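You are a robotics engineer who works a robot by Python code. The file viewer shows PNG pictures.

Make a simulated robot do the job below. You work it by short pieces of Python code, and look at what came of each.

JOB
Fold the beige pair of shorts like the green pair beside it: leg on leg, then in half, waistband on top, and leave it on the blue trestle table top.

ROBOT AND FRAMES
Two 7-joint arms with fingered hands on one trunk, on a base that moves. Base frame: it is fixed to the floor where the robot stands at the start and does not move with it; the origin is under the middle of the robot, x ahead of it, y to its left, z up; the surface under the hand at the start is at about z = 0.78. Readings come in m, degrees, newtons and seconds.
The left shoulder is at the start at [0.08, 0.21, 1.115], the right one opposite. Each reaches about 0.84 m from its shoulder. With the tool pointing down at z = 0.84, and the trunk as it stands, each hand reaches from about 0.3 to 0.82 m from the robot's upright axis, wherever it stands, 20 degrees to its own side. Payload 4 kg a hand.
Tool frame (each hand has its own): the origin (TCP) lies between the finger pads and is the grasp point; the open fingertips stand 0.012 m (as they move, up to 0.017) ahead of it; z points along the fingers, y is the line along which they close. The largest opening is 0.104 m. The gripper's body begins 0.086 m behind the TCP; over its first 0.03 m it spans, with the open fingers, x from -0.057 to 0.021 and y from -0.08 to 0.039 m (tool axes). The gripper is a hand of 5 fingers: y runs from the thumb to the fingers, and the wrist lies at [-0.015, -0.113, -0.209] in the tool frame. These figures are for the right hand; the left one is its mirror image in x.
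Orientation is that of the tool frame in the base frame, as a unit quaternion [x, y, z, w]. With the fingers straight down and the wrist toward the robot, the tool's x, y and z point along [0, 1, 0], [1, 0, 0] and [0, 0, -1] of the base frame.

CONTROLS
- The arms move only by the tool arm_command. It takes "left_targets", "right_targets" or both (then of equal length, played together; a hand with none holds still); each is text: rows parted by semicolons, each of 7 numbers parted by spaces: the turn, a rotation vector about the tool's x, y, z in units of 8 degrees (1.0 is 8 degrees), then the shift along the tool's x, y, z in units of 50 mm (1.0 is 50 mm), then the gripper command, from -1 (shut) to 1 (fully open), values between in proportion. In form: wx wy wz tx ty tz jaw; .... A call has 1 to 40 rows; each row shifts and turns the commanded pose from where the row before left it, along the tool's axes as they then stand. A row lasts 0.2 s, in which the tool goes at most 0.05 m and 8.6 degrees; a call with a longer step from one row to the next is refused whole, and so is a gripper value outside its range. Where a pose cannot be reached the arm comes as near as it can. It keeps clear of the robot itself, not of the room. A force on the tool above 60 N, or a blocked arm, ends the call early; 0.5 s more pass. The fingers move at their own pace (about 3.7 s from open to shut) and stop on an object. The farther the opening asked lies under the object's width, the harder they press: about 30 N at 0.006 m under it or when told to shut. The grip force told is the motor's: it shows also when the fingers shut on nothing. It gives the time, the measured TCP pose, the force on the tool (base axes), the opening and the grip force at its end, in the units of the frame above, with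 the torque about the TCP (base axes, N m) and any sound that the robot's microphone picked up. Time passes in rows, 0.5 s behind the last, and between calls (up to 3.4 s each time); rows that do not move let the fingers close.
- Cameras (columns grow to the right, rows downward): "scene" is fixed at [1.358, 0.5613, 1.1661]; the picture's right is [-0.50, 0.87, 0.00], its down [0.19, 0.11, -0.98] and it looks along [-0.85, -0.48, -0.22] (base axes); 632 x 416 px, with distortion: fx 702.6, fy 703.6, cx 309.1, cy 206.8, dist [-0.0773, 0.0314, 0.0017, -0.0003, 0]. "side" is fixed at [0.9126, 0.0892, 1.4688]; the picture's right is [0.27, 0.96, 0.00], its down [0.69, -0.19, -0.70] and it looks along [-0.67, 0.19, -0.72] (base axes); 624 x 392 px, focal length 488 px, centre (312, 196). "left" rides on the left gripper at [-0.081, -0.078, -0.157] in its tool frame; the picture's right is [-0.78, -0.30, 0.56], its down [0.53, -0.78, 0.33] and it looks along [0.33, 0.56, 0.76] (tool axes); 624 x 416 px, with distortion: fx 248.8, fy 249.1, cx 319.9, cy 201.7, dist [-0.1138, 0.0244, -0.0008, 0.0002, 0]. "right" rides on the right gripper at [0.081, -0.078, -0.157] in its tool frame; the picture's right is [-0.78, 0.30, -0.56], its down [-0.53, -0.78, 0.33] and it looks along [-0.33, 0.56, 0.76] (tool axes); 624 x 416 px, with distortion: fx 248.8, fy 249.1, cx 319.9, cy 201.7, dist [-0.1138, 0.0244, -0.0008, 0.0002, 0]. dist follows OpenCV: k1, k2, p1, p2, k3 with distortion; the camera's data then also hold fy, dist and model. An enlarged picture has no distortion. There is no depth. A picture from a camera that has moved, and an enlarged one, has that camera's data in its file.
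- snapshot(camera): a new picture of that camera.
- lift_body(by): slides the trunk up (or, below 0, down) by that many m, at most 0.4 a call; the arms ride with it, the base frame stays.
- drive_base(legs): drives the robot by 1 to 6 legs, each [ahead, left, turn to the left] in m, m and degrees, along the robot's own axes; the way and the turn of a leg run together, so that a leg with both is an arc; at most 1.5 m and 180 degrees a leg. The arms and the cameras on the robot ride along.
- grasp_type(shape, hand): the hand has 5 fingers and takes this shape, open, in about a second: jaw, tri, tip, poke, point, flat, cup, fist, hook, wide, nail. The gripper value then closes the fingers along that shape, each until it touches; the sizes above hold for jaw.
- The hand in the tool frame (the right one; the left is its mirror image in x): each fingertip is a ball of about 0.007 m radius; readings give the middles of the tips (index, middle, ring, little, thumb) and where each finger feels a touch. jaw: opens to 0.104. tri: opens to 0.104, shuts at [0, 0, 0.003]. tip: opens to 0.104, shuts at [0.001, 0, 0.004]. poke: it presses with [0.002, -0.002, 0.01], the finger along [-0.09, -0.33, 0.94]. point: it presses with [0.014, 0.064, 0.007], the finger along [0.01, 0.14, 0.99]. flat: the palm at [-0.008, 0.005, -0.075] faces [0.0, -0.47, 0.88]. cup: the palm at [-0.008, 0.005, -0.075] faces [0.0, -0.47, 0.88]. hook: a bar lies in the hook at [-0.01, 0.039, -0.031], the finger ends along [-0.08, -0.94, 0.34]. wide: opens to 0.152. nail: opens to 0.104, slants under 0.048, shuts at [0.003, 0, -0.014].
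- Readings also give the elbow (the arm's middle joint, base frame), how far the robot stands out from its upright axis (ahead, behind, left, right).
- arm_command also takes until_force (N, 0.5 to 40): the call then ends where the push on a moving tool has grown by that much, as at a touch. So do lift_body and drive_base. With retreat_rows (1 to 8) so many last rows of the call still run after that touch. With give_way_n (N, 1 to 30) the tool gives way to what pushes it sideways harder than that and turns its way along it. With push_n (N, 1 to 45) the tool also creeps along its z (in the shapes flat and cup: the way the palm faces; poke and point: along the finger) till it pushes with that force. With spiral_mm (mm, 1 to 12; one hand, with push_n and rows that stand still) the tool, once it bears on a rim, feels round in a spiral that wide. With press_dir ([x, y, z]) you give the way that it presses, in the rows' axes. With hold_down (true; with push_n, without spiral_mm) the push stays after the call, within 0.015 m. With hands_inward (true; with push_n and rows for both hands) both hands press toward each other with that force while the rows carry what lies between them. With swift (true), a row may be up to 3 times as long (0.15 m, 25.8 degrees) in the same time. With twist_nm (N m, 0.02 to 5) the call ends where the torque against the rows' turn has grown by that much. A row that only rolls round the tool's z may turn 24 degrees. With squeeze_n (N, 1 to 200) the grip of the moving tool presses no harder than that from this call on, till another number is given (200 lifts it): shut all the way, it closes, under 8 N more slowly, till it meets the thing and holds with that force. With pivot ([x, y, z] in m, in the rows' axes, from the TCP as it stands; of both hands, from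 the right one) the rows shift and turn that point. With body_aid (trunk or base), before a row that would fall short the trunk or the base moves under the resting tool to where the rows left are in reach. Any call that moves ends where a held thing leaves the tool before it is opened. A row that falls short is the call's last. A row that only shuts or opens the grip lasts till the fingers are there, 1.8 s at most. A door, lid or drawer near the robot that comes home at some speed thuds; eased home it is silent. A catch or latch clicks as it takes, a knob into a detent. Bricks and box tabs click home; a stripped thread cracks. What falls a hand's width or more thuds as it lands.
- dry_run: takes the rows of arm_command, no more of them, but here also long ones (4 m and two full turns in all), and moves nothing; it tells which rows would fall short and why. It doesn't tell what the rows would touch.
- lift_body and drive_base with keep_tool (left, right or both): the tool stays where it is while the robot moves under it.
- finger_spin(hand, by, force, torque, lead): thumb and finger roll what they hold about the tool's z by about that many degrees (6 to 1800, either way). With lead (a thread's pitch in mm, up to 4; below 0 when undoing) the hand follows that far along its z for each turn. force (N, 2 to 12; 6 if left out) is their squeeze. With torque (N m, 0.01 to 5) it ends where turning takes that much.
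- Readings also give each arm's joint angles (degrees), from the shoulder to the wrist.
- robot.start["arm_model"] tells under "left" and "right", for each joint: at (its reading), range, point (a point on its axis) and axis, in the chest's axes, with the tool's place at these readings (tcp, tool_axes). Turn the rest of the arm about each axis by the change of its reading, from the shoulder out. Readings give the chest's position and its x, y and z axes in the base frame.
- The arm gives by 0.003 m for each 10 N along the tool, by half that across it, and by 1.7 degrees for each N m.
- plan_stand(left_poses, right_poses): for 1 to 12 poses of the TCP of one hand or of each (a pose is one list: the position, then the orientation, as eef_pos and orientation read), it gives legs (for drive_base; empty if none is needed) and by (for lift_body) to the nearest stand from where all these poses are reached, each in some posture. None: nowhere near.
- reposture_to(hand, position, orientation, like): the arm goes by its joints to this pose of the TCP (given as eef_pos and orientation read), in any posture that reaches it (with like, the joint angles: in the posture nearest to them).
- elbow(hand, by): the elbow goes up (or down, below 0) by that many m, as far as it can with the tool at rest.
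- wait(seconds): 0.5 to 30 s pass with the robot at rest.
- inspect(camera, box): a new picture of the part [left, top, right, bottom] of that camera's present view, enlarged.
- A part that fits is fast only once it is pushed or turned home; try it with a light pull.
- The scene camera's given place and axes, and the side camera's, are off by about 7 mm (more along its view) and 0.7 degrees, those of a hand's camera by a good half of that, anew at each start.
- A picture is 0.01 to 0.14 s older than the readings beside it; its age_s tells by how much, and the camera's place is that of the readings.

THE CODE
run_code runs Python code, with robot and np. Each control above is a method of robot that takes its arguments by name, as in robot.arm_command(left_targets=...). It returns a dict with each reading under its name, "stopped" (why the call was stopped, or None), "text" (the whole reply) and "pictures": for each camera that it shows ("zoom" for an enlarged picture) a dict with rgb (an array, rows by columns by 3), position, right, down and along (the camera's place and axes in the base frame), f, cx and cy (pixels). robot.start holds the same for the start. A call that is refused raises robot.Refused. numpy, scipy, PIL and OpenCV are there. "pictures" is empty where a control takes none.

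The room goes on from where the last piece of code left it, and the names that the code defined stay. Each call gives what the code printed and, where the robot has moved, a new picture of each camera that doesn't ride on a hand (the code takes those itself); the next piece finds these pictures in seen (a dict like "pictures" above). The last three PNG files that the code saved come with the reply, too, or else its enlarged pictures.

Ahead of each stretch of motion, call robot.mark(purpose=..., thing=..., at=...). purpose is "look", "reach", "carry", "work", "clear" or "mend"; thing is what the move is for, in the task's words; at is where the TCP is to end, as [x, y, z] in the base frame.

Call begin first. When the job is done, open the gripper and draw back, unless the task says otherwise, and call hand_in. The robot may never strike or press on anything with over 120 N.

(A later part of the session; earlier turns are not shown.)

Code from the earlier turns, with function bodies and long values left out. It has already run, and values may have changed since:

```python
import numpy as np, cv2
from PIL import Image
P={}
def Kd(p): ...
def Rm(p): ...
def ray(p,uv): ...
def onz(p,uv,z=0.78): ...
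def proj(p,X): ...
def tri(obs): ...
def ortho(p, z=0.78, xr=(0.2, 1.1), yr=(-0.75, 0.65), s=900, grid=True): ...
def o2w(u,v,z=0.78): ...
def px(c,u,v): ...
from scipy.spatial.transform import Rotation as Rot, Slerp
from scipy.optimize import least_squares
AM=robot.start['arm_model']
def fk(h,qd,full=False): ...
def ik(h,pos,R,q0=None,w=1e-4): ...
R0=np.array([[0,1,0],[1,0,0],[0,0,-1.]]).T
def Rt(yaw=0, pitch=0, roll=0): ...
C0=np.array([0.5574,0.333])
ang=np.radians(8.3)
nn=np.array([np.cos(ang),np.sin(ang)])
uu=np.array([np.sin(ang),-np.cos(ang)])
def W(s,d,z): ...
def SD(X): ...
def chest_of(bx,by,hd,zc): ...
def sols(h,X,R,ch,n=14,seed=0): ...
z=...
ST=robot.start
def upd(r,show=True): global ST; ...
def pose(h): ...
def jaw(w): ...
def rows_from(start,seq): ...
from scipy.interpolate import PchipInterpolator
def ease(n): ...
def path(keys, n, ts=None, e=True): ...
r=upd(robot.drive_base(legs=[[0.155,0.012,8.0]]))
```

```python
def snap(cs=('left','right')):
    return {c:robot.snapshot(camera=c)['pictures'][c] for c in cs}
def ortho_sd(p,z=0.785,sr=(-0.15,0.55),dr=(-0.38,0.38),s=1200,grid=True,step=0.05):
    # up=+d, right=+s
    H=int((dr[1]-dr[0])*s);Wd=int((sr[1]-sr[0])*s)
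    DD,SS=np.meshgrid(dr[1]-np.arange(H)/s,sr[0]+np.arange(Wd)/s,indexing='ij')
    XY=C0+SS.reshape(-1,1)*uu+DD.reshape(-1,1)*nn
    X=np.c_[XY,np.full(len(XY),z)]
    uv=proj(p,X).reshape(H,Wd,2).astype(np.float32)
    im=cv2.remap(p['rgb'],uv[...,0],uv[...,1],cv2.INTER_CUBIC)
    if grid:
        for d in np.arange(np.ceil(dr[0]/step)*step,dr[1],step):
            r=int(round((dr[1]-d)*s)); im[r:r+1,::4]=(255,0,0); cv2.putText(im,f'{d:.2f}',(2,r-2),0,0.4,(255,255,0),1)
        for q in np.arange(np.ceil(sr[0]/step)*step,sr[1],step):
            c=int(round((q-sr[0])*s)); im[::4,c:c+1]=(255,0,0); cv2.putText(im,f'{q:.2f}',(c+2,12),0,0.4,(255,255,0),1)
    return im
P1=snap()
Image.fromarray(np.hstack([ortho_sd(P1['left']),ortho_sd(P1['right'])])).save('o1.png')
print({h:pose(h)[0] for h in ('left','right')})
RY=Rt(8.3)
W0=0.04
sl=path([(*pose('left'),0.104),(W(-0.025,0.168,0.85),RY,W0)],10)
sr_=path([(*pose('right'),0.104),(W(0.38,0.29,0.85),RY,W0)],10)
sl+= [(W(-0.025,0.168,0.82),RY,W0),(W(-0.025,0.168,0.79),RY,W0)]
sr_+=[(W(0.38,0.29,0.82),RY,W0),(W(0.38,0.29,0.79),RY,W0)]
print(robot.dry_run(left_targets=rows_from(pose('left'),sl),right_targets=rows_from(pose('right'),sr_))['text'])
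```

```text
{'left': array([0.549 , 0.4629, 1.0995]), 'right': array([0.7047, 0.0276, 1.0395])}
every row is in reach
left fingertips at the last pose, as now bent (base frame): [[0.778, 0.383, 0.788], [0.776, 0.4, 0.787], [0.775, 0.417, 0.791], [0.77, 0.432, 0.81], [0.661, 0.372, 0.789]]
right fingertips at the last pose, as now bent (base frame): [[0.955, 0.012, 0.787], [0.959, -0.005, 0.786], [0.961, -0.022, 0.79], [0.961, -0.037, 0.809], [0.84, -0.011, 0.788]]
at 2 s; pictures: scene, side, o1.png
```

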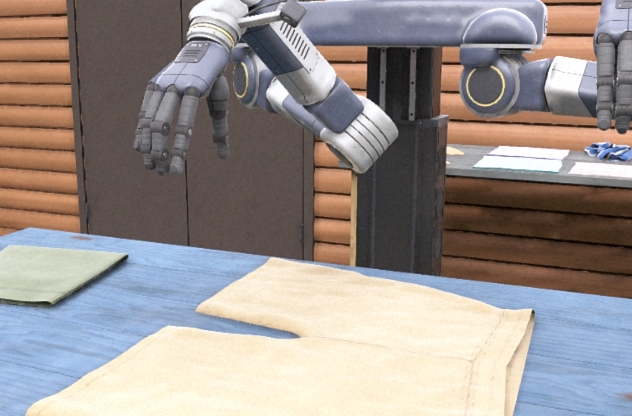

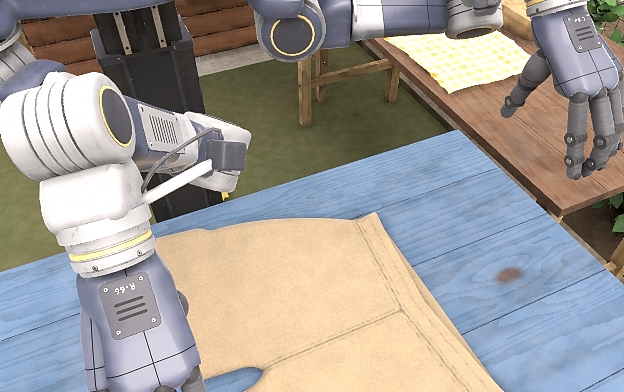

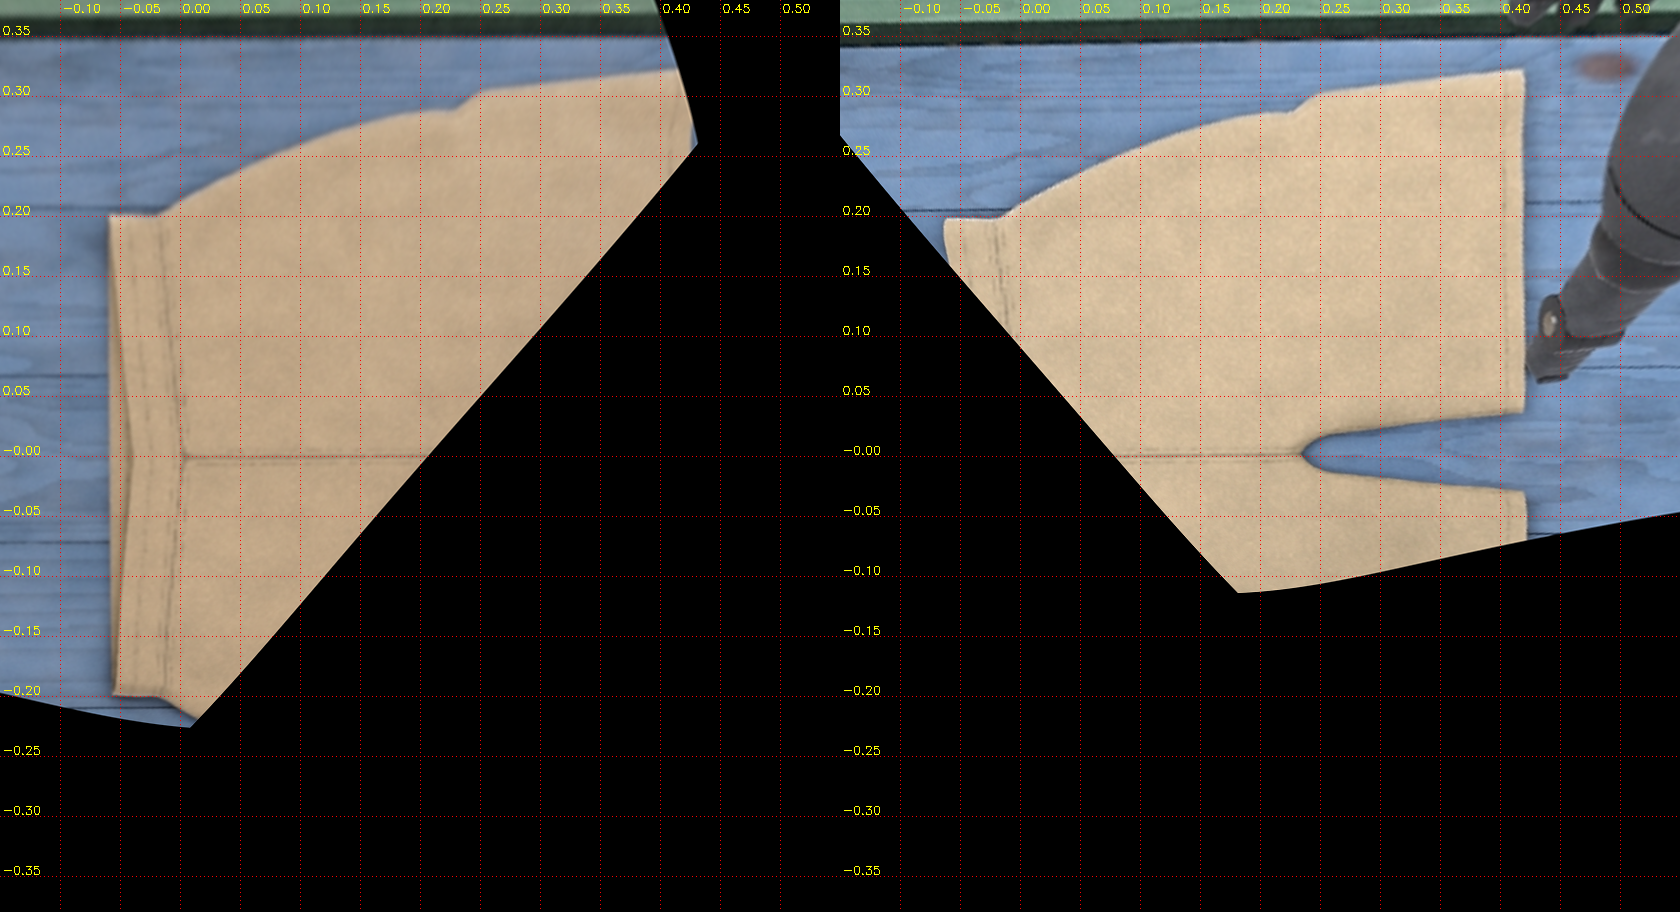

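```python
W0=0.044
GL=(-0.005,0.169); GR=(0.37,0.281)
sl=path([(*pose('left'),0.104),(W(*GL,0.83),RY,W0)],12)
sr_=path([(*pose('right'),0.104),(W(*GR,0.83),RY,W0)],12)
def move(sl=None,sr=None,show=True,**kw):
    a={}
    if sl is not None: a['left_targets']=rows_from(pose('left'),sl)
    if sr is not None: a['right_targets']=rows_from(pose('right'),sr)
    return upd(robot.arm_command(**a,**kw),show)
def dry(sl=None,sr=None):
    a={}
    if sl is not None: a['left_targets']=rows_from(pose('left'),sl)
    if sr is not None: a['right_targets']=rows_from(pose('right'),sr)
    t=robot.dry_run(**a)['text']; print(t); return t
def tips(h):
    p,R=pose(h); return np.array([SD(p+R@np.array(t)) for t in ST[h+'_fingertips']]).round(4)
robot.mark(purpose='reach',thing='far leg of the beige shorts',at=W(*GR,0.80).tolist())
r=move(sl,sr_)
for h in ('left','right'): print(ST[h+'_fingertips'],ST[h+'_elbow'],'\n',tips(h))
P2=snap()
Image.fromarray(np.hstack([P2['left']['rgb'],P2['right']['rgb']])).resize((1872,624),Image.LANCZOS).save('h.png')
Image.fromarray(np.hstack([ortho_sd(P2['left'],sr=(-0.12,0.18),dr=(0.05,0.35),s=2500),ortho_sd(P2['right'],sr=(0.18,0.48),dr=(0.08,0.38),s=2500)])).save('o1.png')
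```

```text
stopped: None t 5.7 base [0.1523, 0.0177, 7.9] chest [0.1556, 0.0246, 1.1146]
left [0.724, 0.3609, 0.8314] sd [-0.0036  0.1689  0.8314] F [1.8, -0.2, 0.8] open 0.0448 gf 0.0 q [48.5, 66.4, -77.0, 81.8, 46.1, -66.0, 31.4]
right [0.888, 0.0058, 0.8299] sd [0.3715 0.2799 0.8299] F [0.2, 0.9, -0.4] open 0.0429 gf 0.0 q [-26.5, 68.9, 55.9, 44.5, -44.6, -59.7, -10.6]
[[-0.0057, 0.0285, 0.0042], [0.0115, 0.0291, 0.0046], [0.0266, 0.0297, -0.0002], [0.0429, 0.0317, -0.0111], [-0.0006, -0.0301, 0.0033]] [0.337, 0.48, 0.99] 
 [[ 0.0023  0.1974  0.8272]
 [-0.0149  0.198   0.8267]
 [-0.0301  0.1987  0.8314]
 [-0.0464  0.2007  0.8423]
 [-0.003   0.1388  0.8282]]
[[0.0062, 0.0287, 0.0036], [-0.011, 0.0291, 0.0049], [-0.0276, 0.0302, -0.0003], [-0.0433, 0.0311, -0.0118], [0.0, -0.0301, 0.0038]] [0.478, -0.004, 0.996] 
 [[0.3654 0.3086 0.8262]
 [0.3826 0.3089 0.825 ]
 [0.3992 0.31   0.8302]
 [0.4149 0.3108 0.8417]
 [0.3714 0.2498 0.8261]]
at 6 s; pictures: scene, side, h.png, o1.png
```

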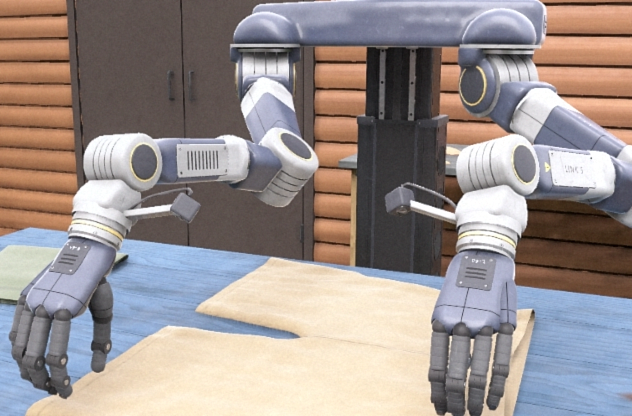

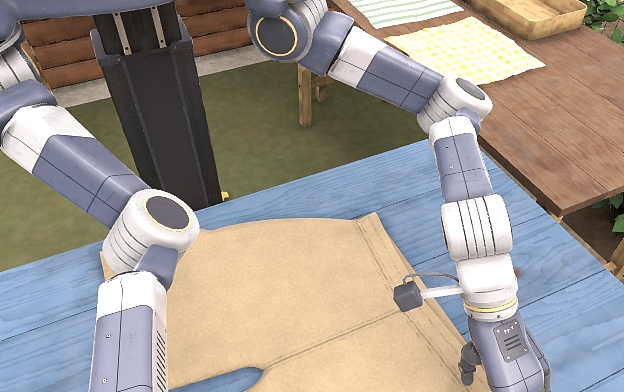

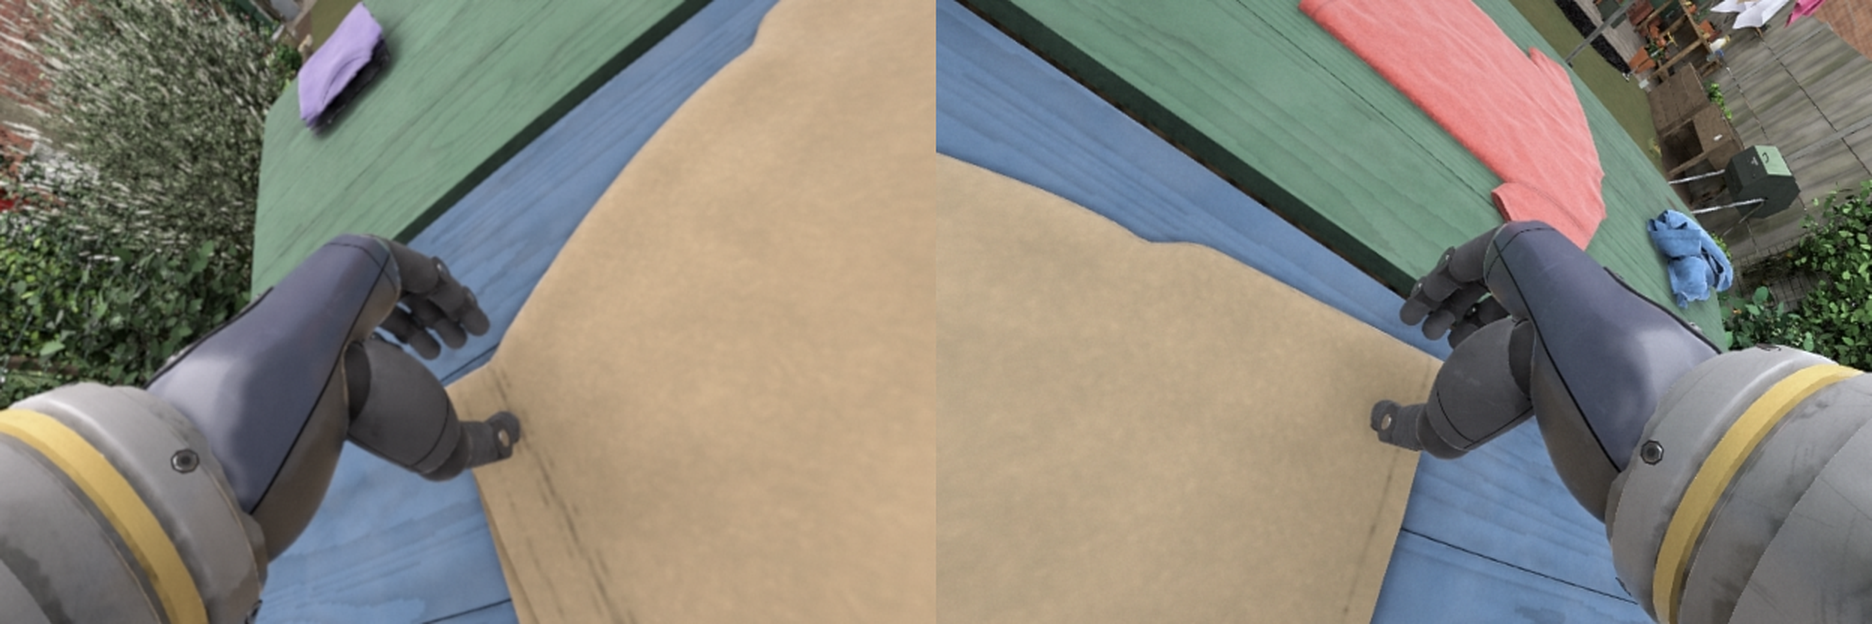

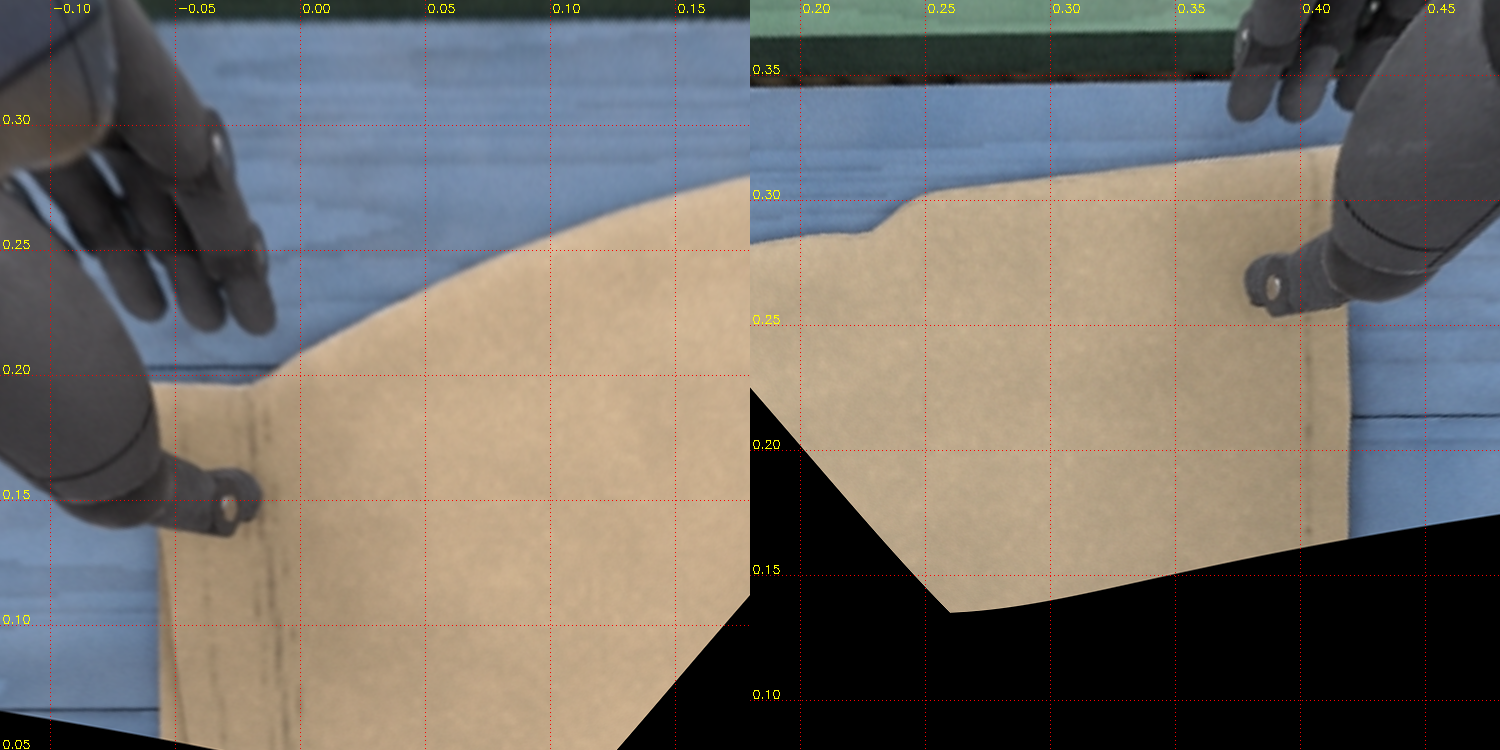

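```python
GL=(-0.005,0.163); GR=(0.372,0.280)
robot.mark(purpose='reach',thing='far leg of the beige shorts',at=W(*GR,0.795).tolist())
sl=path([(*pose('left'),W0),(W(*GL,0.802),RY,W0)],3)
sr_=path([(*pose('right'),W0),(W(*GR,0.802),RY,W0)],3)
r=move(sl,sr_)
still='; '.join([f'0 0 0 0 0 0 {jaw(W0):.4f}']*5)
r=upd(robot.arm_command(left_targets=still,right_targets=still,push_n=7))
print(r['text'])
def hands(name='h.png'):
    Q=snap()
    Image.fromarray(np.hstack([Q['left']['rgb'],Q['right']['rgb']])).resize((1872,624),Image.LANCZOS).save(name)
    return Q
def zooms(name='hz.png'):
    a=robot.inspect(camera='left',box=[240,160,420,300])['pictures']['zoom']['rgb']
    b=robot.inspect(camera='right',box=[220,160,400,300])['pictures']['zoom']['rgb']
    Image.fromarray(np.hstack([a,b])).save(name)
zooms()
```

```text
stopped: None t 6.8 base [0.1523, 0.0177, 7.9] chest [0.1557, 0.0247, 1.1147]
left [0.7174, 0.3622, 0.8014] sd [-0.0058  0.1625  0.8014] F [0.8, -0.2, 2.1] open 0.0448 gf 0.2 q [49.8, 62.5, -79.2, 82.0, 41.9, -63.5, 32.2]
right [0.8885, 0.0052, 0.8026] sd [0.3722 0.2803 0.8026] F [-1.9, 0.4, -0.4] open 0.0429 gf 0.0 q [-25.7, 66.6, 56.0, 42.4, -43.4, -56.4, -10.6]
stopped: None t 8.4 base [0.1522, 0.0177, 7.9] chest [0.154, 0.0245, 1.1148]
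left [0.7177, 0.362, 0.7933] sd [-0.0056  0.1628  0.7933] F [0.2, 1.0, 3.9] open 0.0448 gf 0.0 q [49.6, 61.5, -79.6, 81.1, 41.0, -62.3, 32.1]
right [0.8886, 0.0054, 0.7932] sd [0.372  0.2804 0.7932] F [-1.7, 0.3, 4.5] open 0.044 gf 0.1 q [-25.0, 66.0, 55.8, 40.8, -43.3, -55.0, -9.9]
t: 8.4
left_eef_pos: [0.7177, 0.362, 0.7933]
left_orientation: [0.653, 0.758, 0.003, -0.001]
left_ft_force: [0.2, 1.0, 3.9]
left_mean force: [0.33, 0.33, 1.69]
left_wrist_torque: [-0.26, 0.06, -0.15]
left_opening: 0.0448
left_gripper_force: 0.0
left_shape: jaw
left_fingertips: [[-0.0057, 0.0285, 0.0042], [0.0115, 0.0291, 0.0046], [0.0266, 0.0297, -0.0002], [0.0429, 0.0317, -0.0111], [-0.0006, -0.0301, 0.0033]]
left_joint angles: [49.6, 61.5, -79.6, 81.1, 41.0, -62.3, 32.1]
left_elbow: [0.326, 0.474, 0.969]
right_eef_pos: [0.8886, 0.0054, 0.7932]
right_orientation: [0.653, 0.757, -0.002, 0.001]
right_ft_force: [-1.7, 0.3, 4.5]
right_mean force: [-1.39, 0.35, 2.42]
right_wrist_torque: [0.01, -0.04, -0.3]
right_opening: 0.044
right_gripper_force: 0.1
right_shape: jaw
right_fingertips: [[0.0062, 0.0287, 0.0036], [-0.011, 0.0291, 0.0049], [-0.0276, 0.0302, -0.0003], [-0.0433, 0.0311, -0.0118], [0.0, -0.0301, 0.0038]]
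right_joint angles: [-25.0, 66.0, 55.8, 40.8, -43.3, -55.0, -9.9]
right_elbow: [0.477, -0.013, 0.983]
left joints allow a turn about the tool's z of: [100.0, -130.0]
right joints allow a turn about the tool's z of: [50.0, -50.0]
trunk travel left (down, up): [-0.49, 0.35]
robot x, y, heading: [0.1522, 0.0177, 7.9]
stands out: [0.79, 0.27, 0.5, 0.3]
chest position: [0.154, 0.0245, 1.1148]
chest axes: [[0.9903, 0.1391, -0.0019], [-0.1391, 0.9903, -0.0011], [0.0017, 0.0013, 1.0]]
at 8 s; pictures: scene, side, hz.png
```

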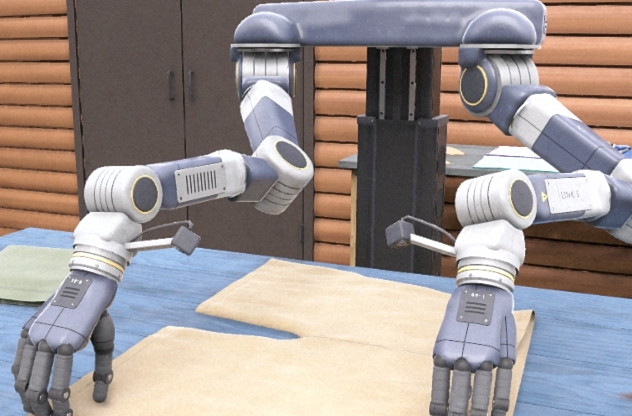

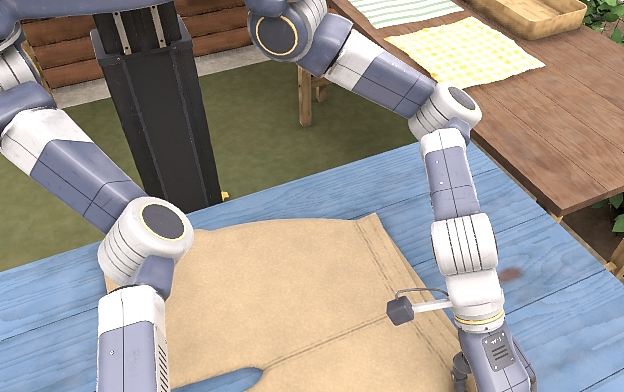

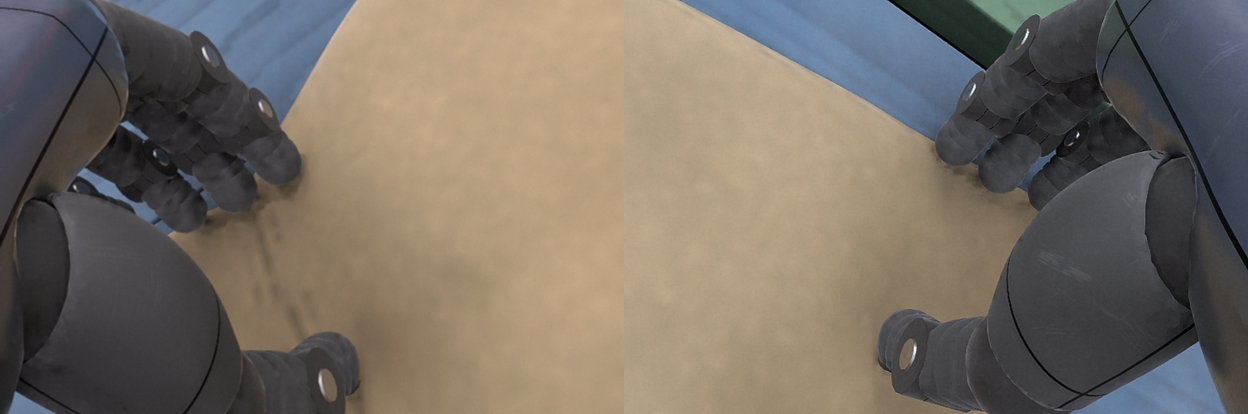

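```python
def pinch_rows(w0,shift=-1,pre=3,step=0.004,post=3):
    ws=list(np.arange(w0-step,0.0119,-step)); rows=[f'0 0 0 0 0 0 {jaw(w0):.4f}']*pre; last=w0
    for w in ws:
        rows.append(f'0 0 0 0 {shift*(last-w)/2/0.05:.4f} 0 {jaw(w):.4f}'); last=w
    rows.append(f'0 0 0 0 {shift*0.002/0.05:.4f} 0 -1')
    rows+=['0 0 0 0 0 0 -1']*post
    return '; '.join(rows)
robot.mark(purpose='reach',thing='far leg of the beige shorts',at=W(0.372,0.262,0.793).tolist())
pr=pinch_rows(W0)
r=upd(robot.arm_command(left_targets=pr,right_targets=pr,push_n=7))
print(r['text'])
zooms()
```

```text
stopped: stopped in row 15 (right hand): the held thing left the tool; the commanded pose is now the measured one t 11.8 base [0.1522, 0.0177, 7.9] chest [0.1543, 0.0247, 1.1146]
left [0.7009, 0.3585, 0.7931] sd [-0.0045  0.1457  0.7931] F [0.1, -0.6, 1.7] open 0.0089 gf 29.9 q [52.8, 59.7, -80.6, 85.9, 39.1, -63.4, 33.0]
right [0.873, 0.0042, 0.794] sd [0.3709 0.2648 0.794 ] F [-1.1, 1.4, 2.9] open 0.0 gf 0.1 q [-28.8, 63.1, 56.6, 48.6, -40.4, -56.8, -12.6]
t: 11.8
left_eef_pos: [0.7009, 0.3585, 0.7931]
left_orientation: [0.653, 0.757, 0.005, 0.003]
left_ft_force: [0.1, -0.6, 1.7]
left_mean force: [2.32, -2.6, 6.26]
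left_wrist_torque: [-0.04, -0.27, -0.13]
left_opening: 0.0089
left_gripper_force: 29.9
left_shape: jaw
left_fingertips: [[-0.0079, 0.0119, 0.0027], [0.0114, 0.0117, 0.0032], [0.0271, 0.0092, -0.001], [0.0415, 0.0103, -0.0125], [-0.0009, 0.0013, -0.0022]]
left_joint angles: [52.8, 59.7, -80.6, 85.9, 39.1, -63.4, 33.0]
left_elbow: [0.31, 0.476, 0.96]
right_eef_pos: [0.873, 0.0042, 0.794]
right_orientation: [0.653, 0.757, 0.005, 0.003]
right_ft_force: [-1.1, 1.4, 2.9]
right_mean force: [0.82, 1.93, 6.2]
right_wrist_torque: [-0.04, -0.47, -0.22]
right_opening: 0.0
right_gripper_force: 0.1
right_shape: jaw
right_fingertips: [[0.0069, 0.0077, 0.0047], [-0.0124, 0.005, 0.0055], [-0.0271, 0.002, 0.0012], [-0.0426, 0.0038, -0.0117], [-0.0007, 0.0042, 0.0004]]
right_joint angles: [-28.8, 63.1, 56.6, 48.6, -40.4, -56.8, -12.6]
right_elbow: [0.461, -0.003, 0.969]
left joints allow a turn about the tool's z of: [110.0, -140.0]
right joints allow a turn about the tool's z of: [60.0, -60.0]
trunk travel left (down, up): [-0.49, 0.35]
robot x, y, heading: [0.1522, 0.0177, 7.9]
stands out: [0.76, 0.27, 0.5, 0.3]
chest position: [0.1543, 0.0247, 1.1146]
chest axes: [[0.9903, 0.1392, -0.0021], [-0.1392, 0.9903, -0.0012], [0.002, 0.0015, 1.0]]
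stopped in row 15 (right hand): the held thing left the tool; the commanded pose is now the measured one
at 13 s; pictures: scene, side, hz.png
```

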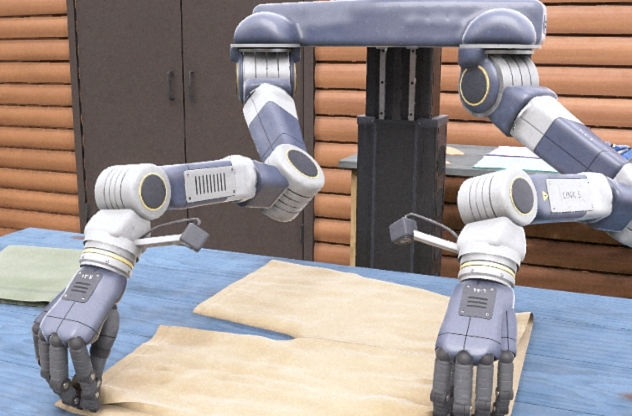

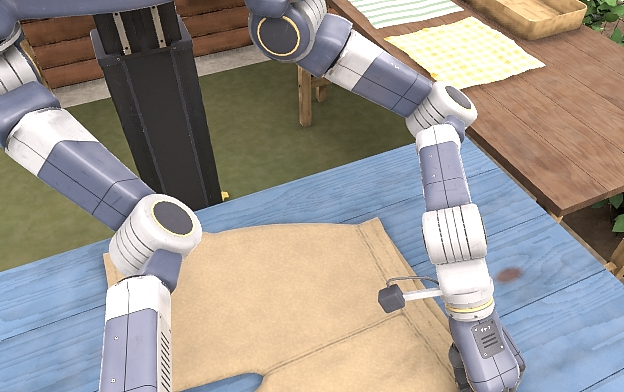

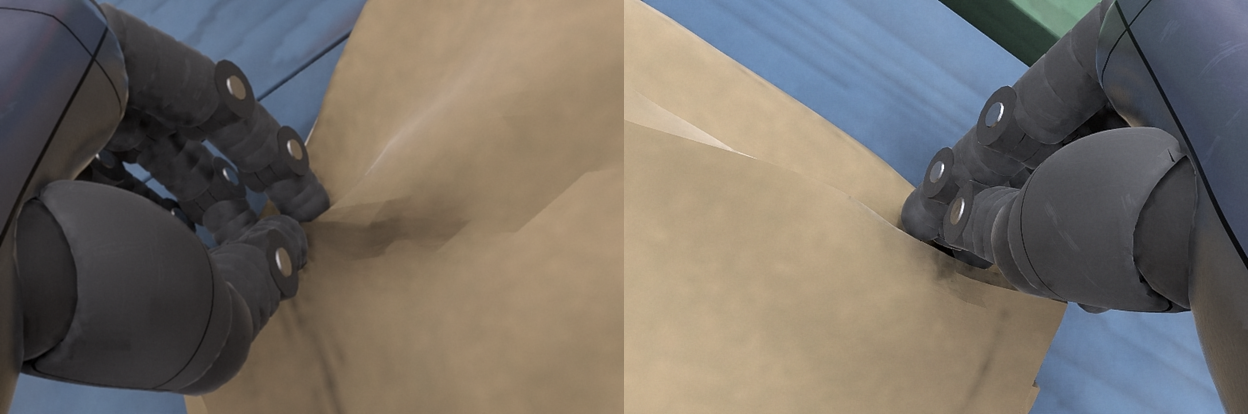

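```python
def zoom(c,box,name=None):
    p=robot.inspect(camera=c,box=box)['pictures']['zoom']
    if name: Image.fromarray(p['rgb']).save(name)
    return p
a=zoom('scene',[20,330,170,416]); b=zoom('right',[260,190,360,280]); c=zoom('left',[270,190,370,280])
Image.fromarray(a['rgb']).resize((1264,int(a['rgb'].shape[0]*2))).save('z1.png')
Image.fromarray(np.hstack([c['rgb'],b['rgb']])).save('z2.png')
Q=hands()
```

```text
at 18 s; pictures: z1.png, z2.png, h.png
```

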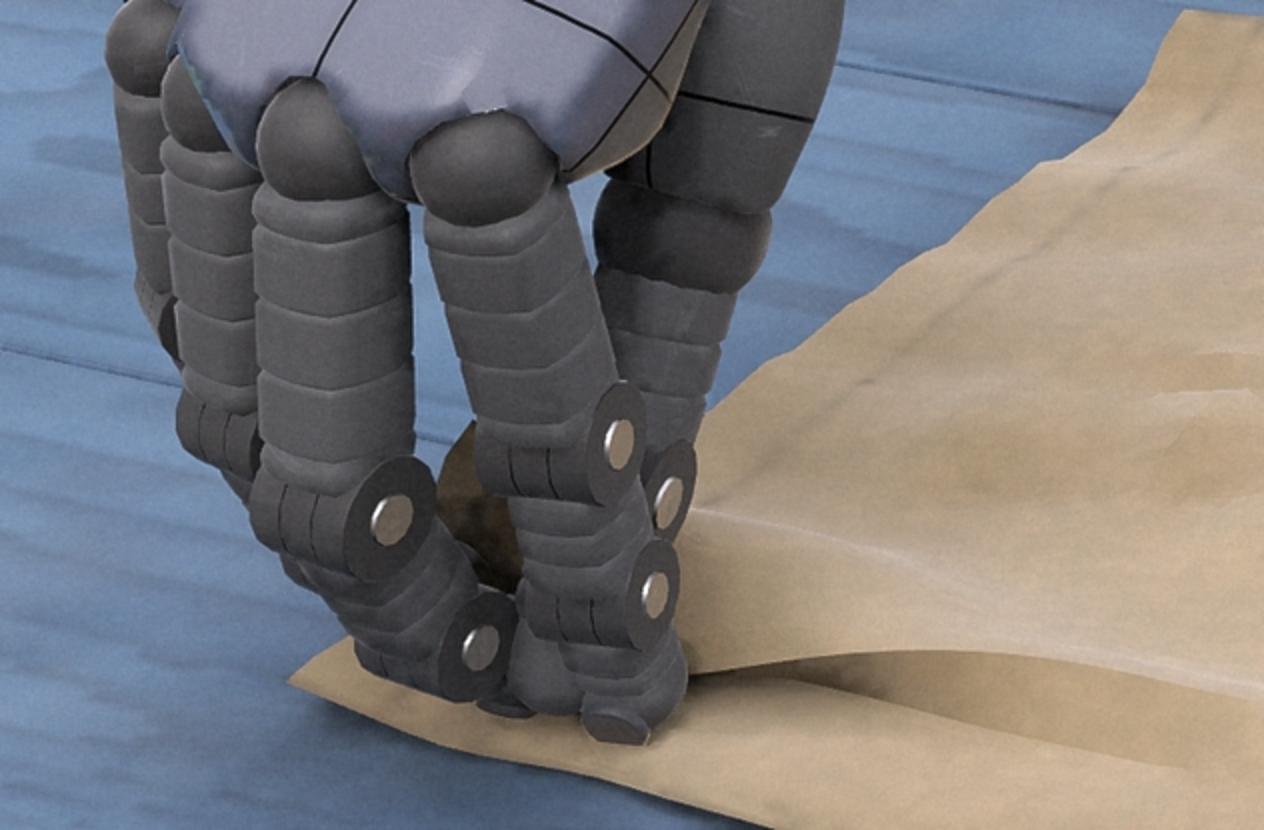

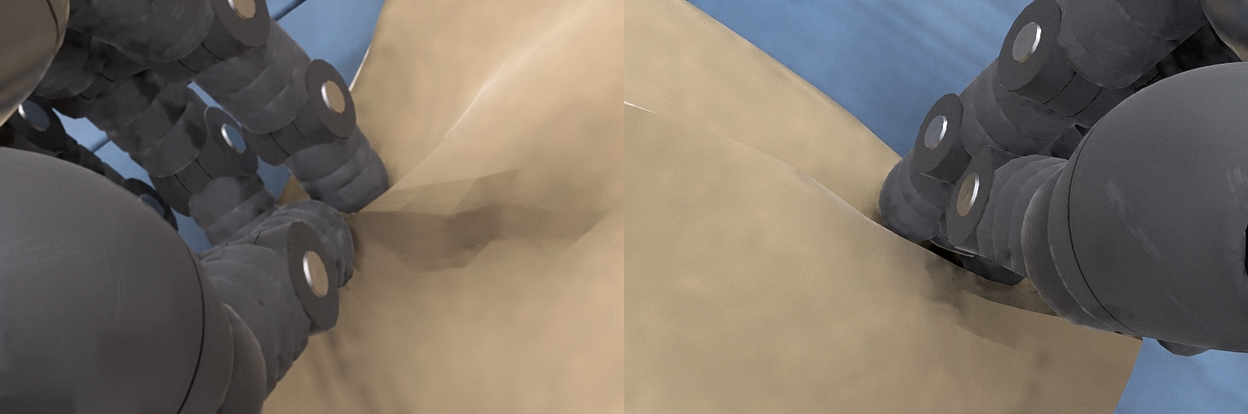

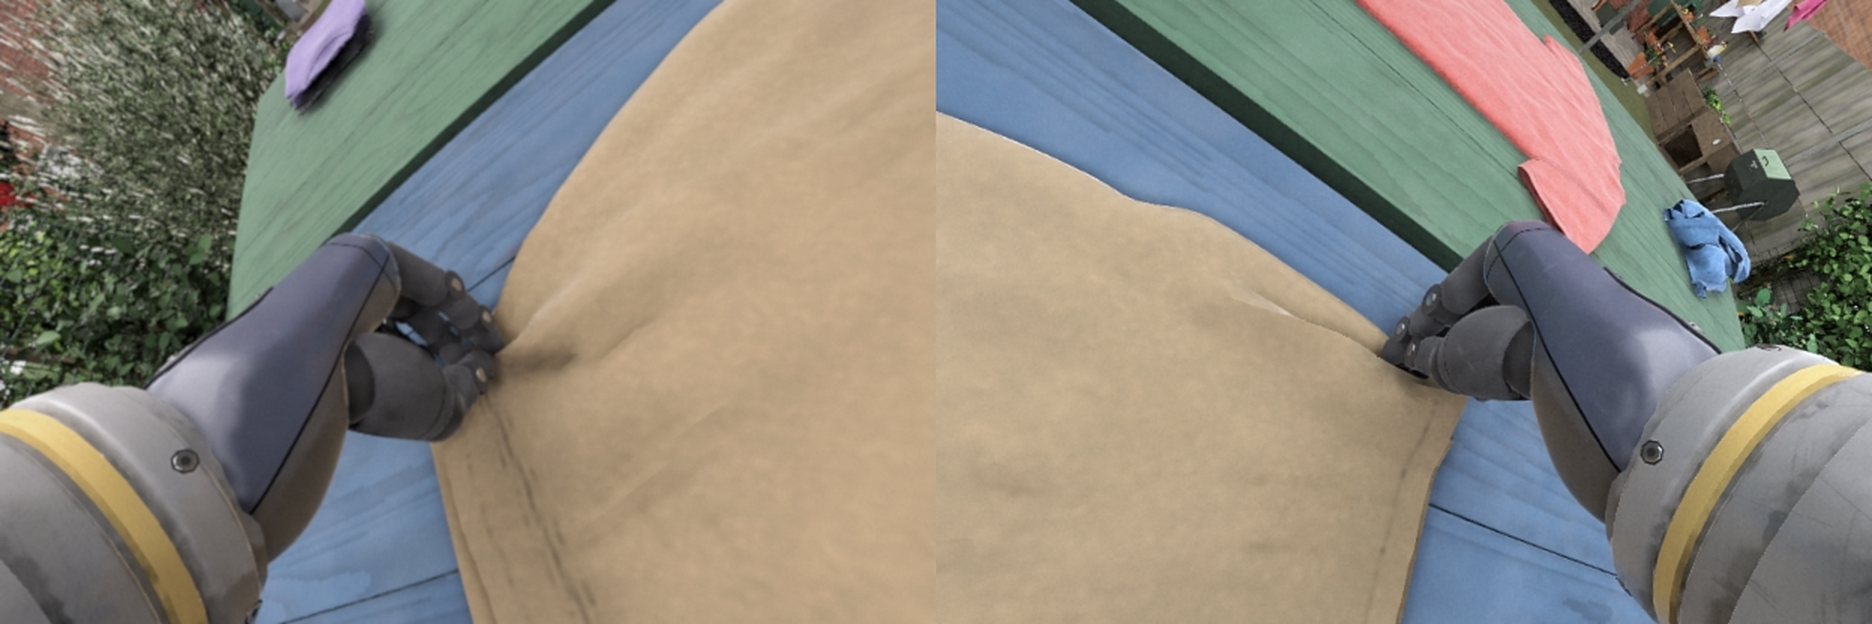

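```python
p,R=pose('right')
robot.mark(purpose='mend',thing='hem of the far leg',at=(p+[0,0,0.03]).tolist())
sr_=path([(p,R,0),(p+[0,0,0.03],RY,0)],4)
r=move(None,sr_,squeeze_n=8)
print(ST['left_fingertips'],ST['right_fingertips'])
a=zoom('scene',[20,310,190,416]); Image.fromarray(a['rgb']).resize((1264,int(a['rgb'].shape[0]*2))).save('z1.png')
zooms()
```

```text
stopped: None t 20.1 base [0.1523, 0.0177, 7.9] chest [0.1551, 0.0244, 1.1147]
left [0.7012, 0.3579, 0.793] sd [-0.0039  0.1459  0.793 ] F [-0.7, -0.8, 2.7] open 0.0074 gf 30.1 q [52.8, 59.7, -80.6, 86.0, 39.1, -63.5, 33.0]
right [0.8723, 0.0037, 0.8205] sd [0.3713 0.2641 0.8205] F [-0.3, 0.6, -1.9] open 0.0 gf 2.6 q [-28.9, 65.5, 55.3, 50.0, -41.6, -61.2, -12.5]
[[-0.0093, 0.0113, 0.0032], [0.0128, 0.0119, 0.0027], [0.0274, 0.0074, 0.0005], [0.0429, 0.0089, -0.0124], [-0.0006, 0.003, -0.0013]] [[0.0082, 0.0027, 0.0038], [-0.0105, 0.0023, 0.0049], [-0.0268, -0.002, 0.0011], [-0.0427, 0.0023, -0.0125], [-0.0009, 0.0038, 0.0015]]
at 21 s; pictures: scene, side, z1.png, hz.png
```

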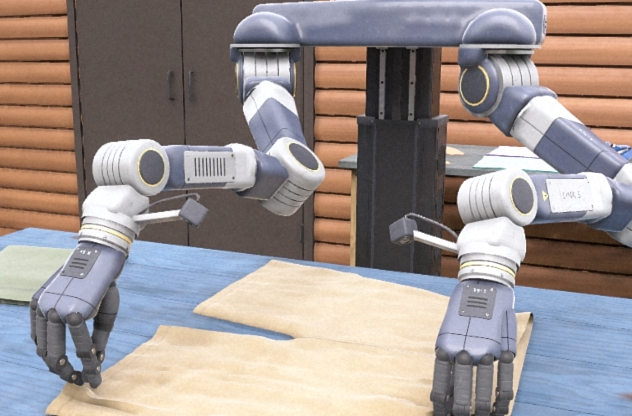

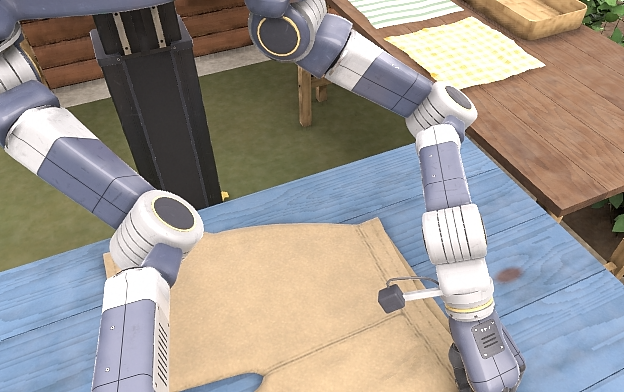

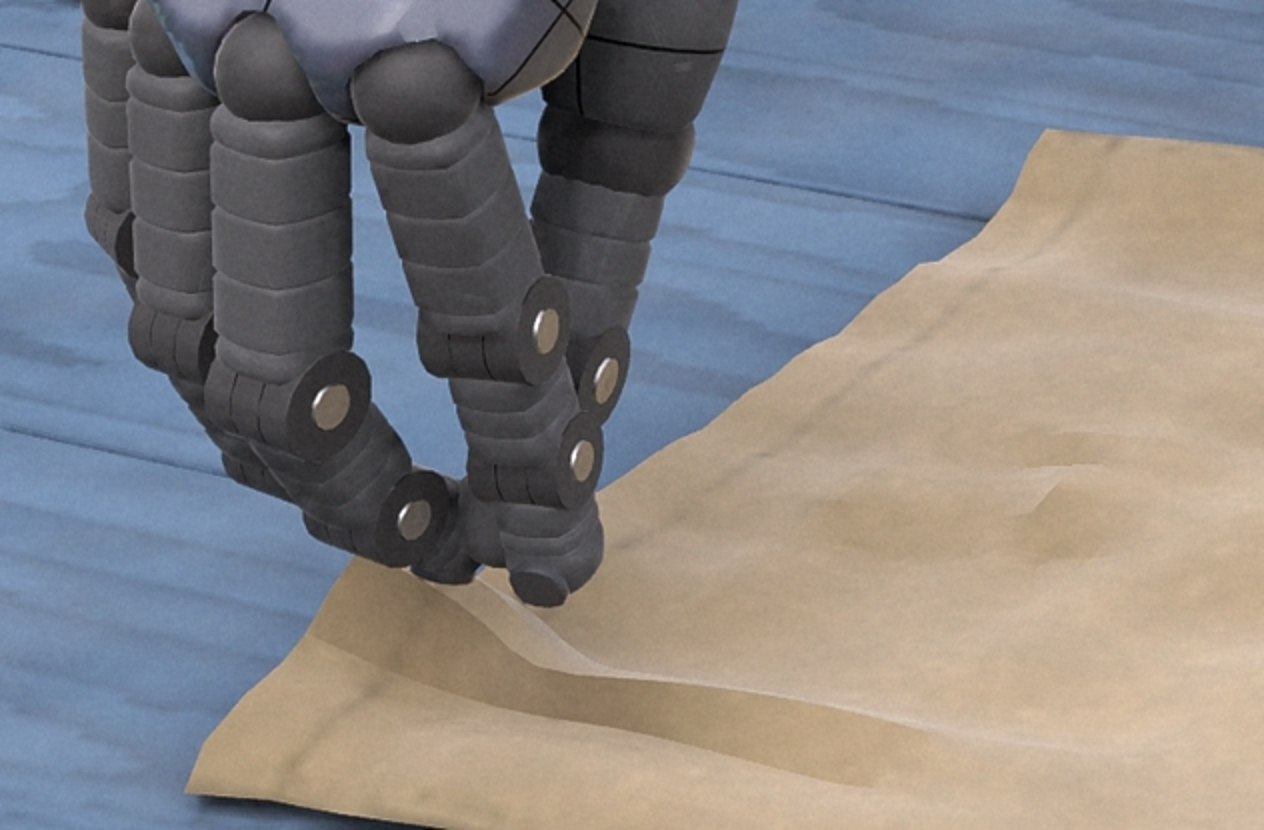

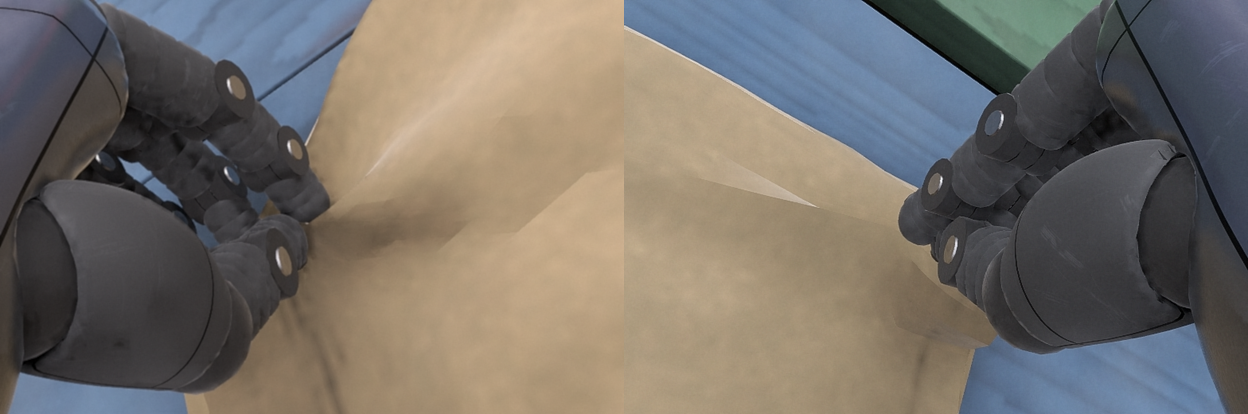

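```python
Q=snap(('left','right','scene','side'))
Image.fromarray(np.hstack([ortho_sd(Q['right'],sr=(0.18,0.48),dr=(0.08,0.38),s=2500),ortho_sd(Q['scene'],sr=(0.18,0.48),dr=(0.08,0.38),s=2500)])).save('o1.png')
Image.fromarray(np.hstack([ortho_sd(Q['side']),ortho_sd(Q['scene'])])).save('o2.png')
```

```text
at 21 s; pictures: o1.png, o2.png
```

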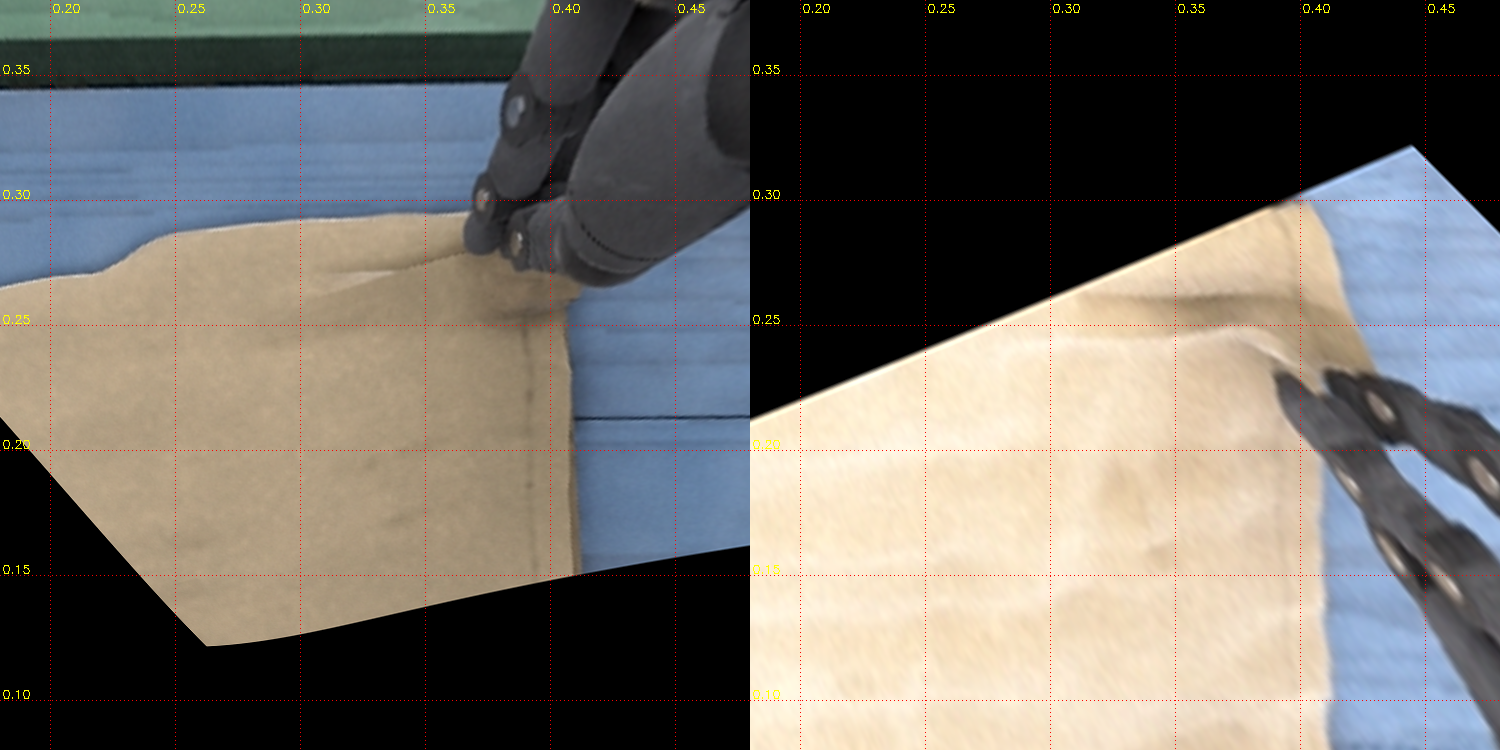

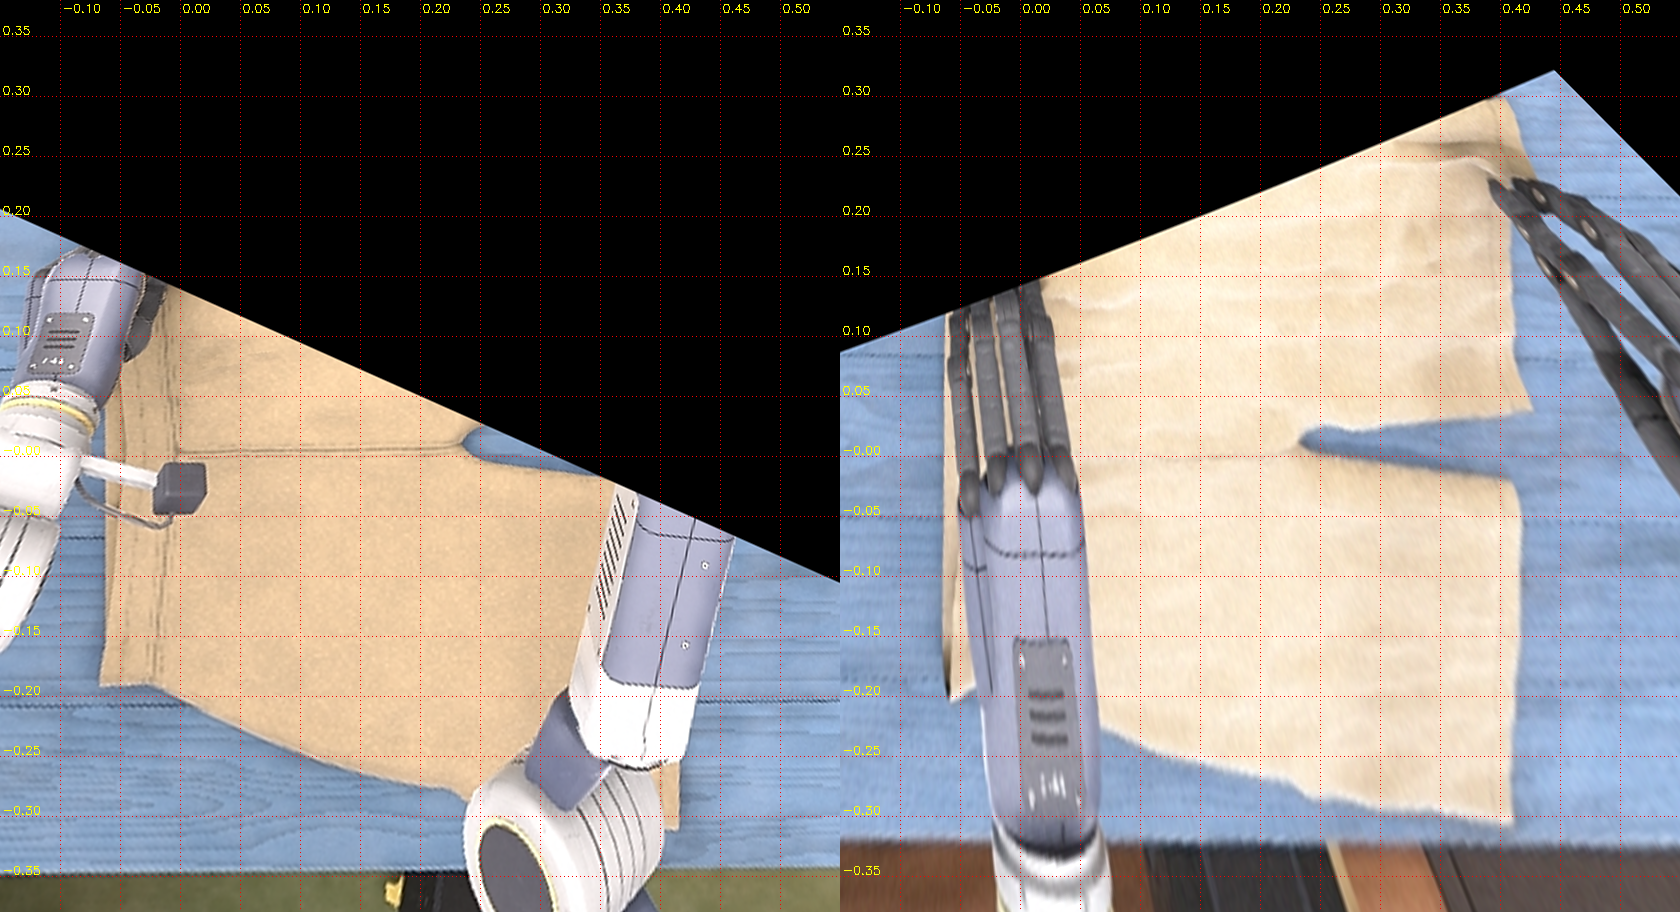

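```python
W1=0.052; GR=(0.362,0.255)
p,R=pose('right'); pl,Rl=pose('left')
robot.mark(purpose='mend',thing='hem of the far leg',at=W(*GR,0.793).tolist())
sr_=[(a,b,W1) for a,b,_ in path([(p,R,0),(W(0.366,0.258,0.822),RY,0),(W(*GR,0.815),RY,0),(W(*GR,0.798),RY,0)],10,ts=[0,0.35,0.7,1],e=False)]
sl=[(pl,Rl,0)]*10
r=move(sl,sr_,squeeze_n=8)
print(tips('right'),ST['left_fingertips'])
a=zoom('scene',[20,310,190,416]); Image.fromarray(a['rgb']).save('z1.png')
zooms()
```

```text
stopped: None t 23.2 base [0.1523, 0.0177, 7.9] chest [0.1549, 0.0243, 1.1147]
left [0.7012, 0.3581, 0.7937] sd [-0.0041  0.1459  0.7937] F [-1.4, -0.4, 4.3] open 0.0052 gf 8.2 q [52.9, 59.7, -80.6, 86.1, 39.1, -63.5, 33.0]
right [0.8615, 0.0115, 0.7979] sd [0.362  0.2545 0.7979] F [0.2, -0.9, 1.0] open 0.0518 gf 0.1 q [-30.9, 62.3, 55.6, 51.4, -40.4, -59.4, -11.6]
[[0.356  0.2877 0.7939]
 [0.3729 0.2877 0.7942]
 [0.3889 0.2881 0.798 ]
 [0.4044 0.2902 0.8099]
 [0.3615 0.2203 0.7949]] [[-0.0073, 0.012, 0.0035], [0.0105, 0.0107, 0.0038], [0.028, 0.0067, 0.0004], [0.043, 0.0079, -0.0116], [-0.0001, 0.0, -0.0003]]
at 23 s; pictures: scene, side, z1.png, hz.png
```

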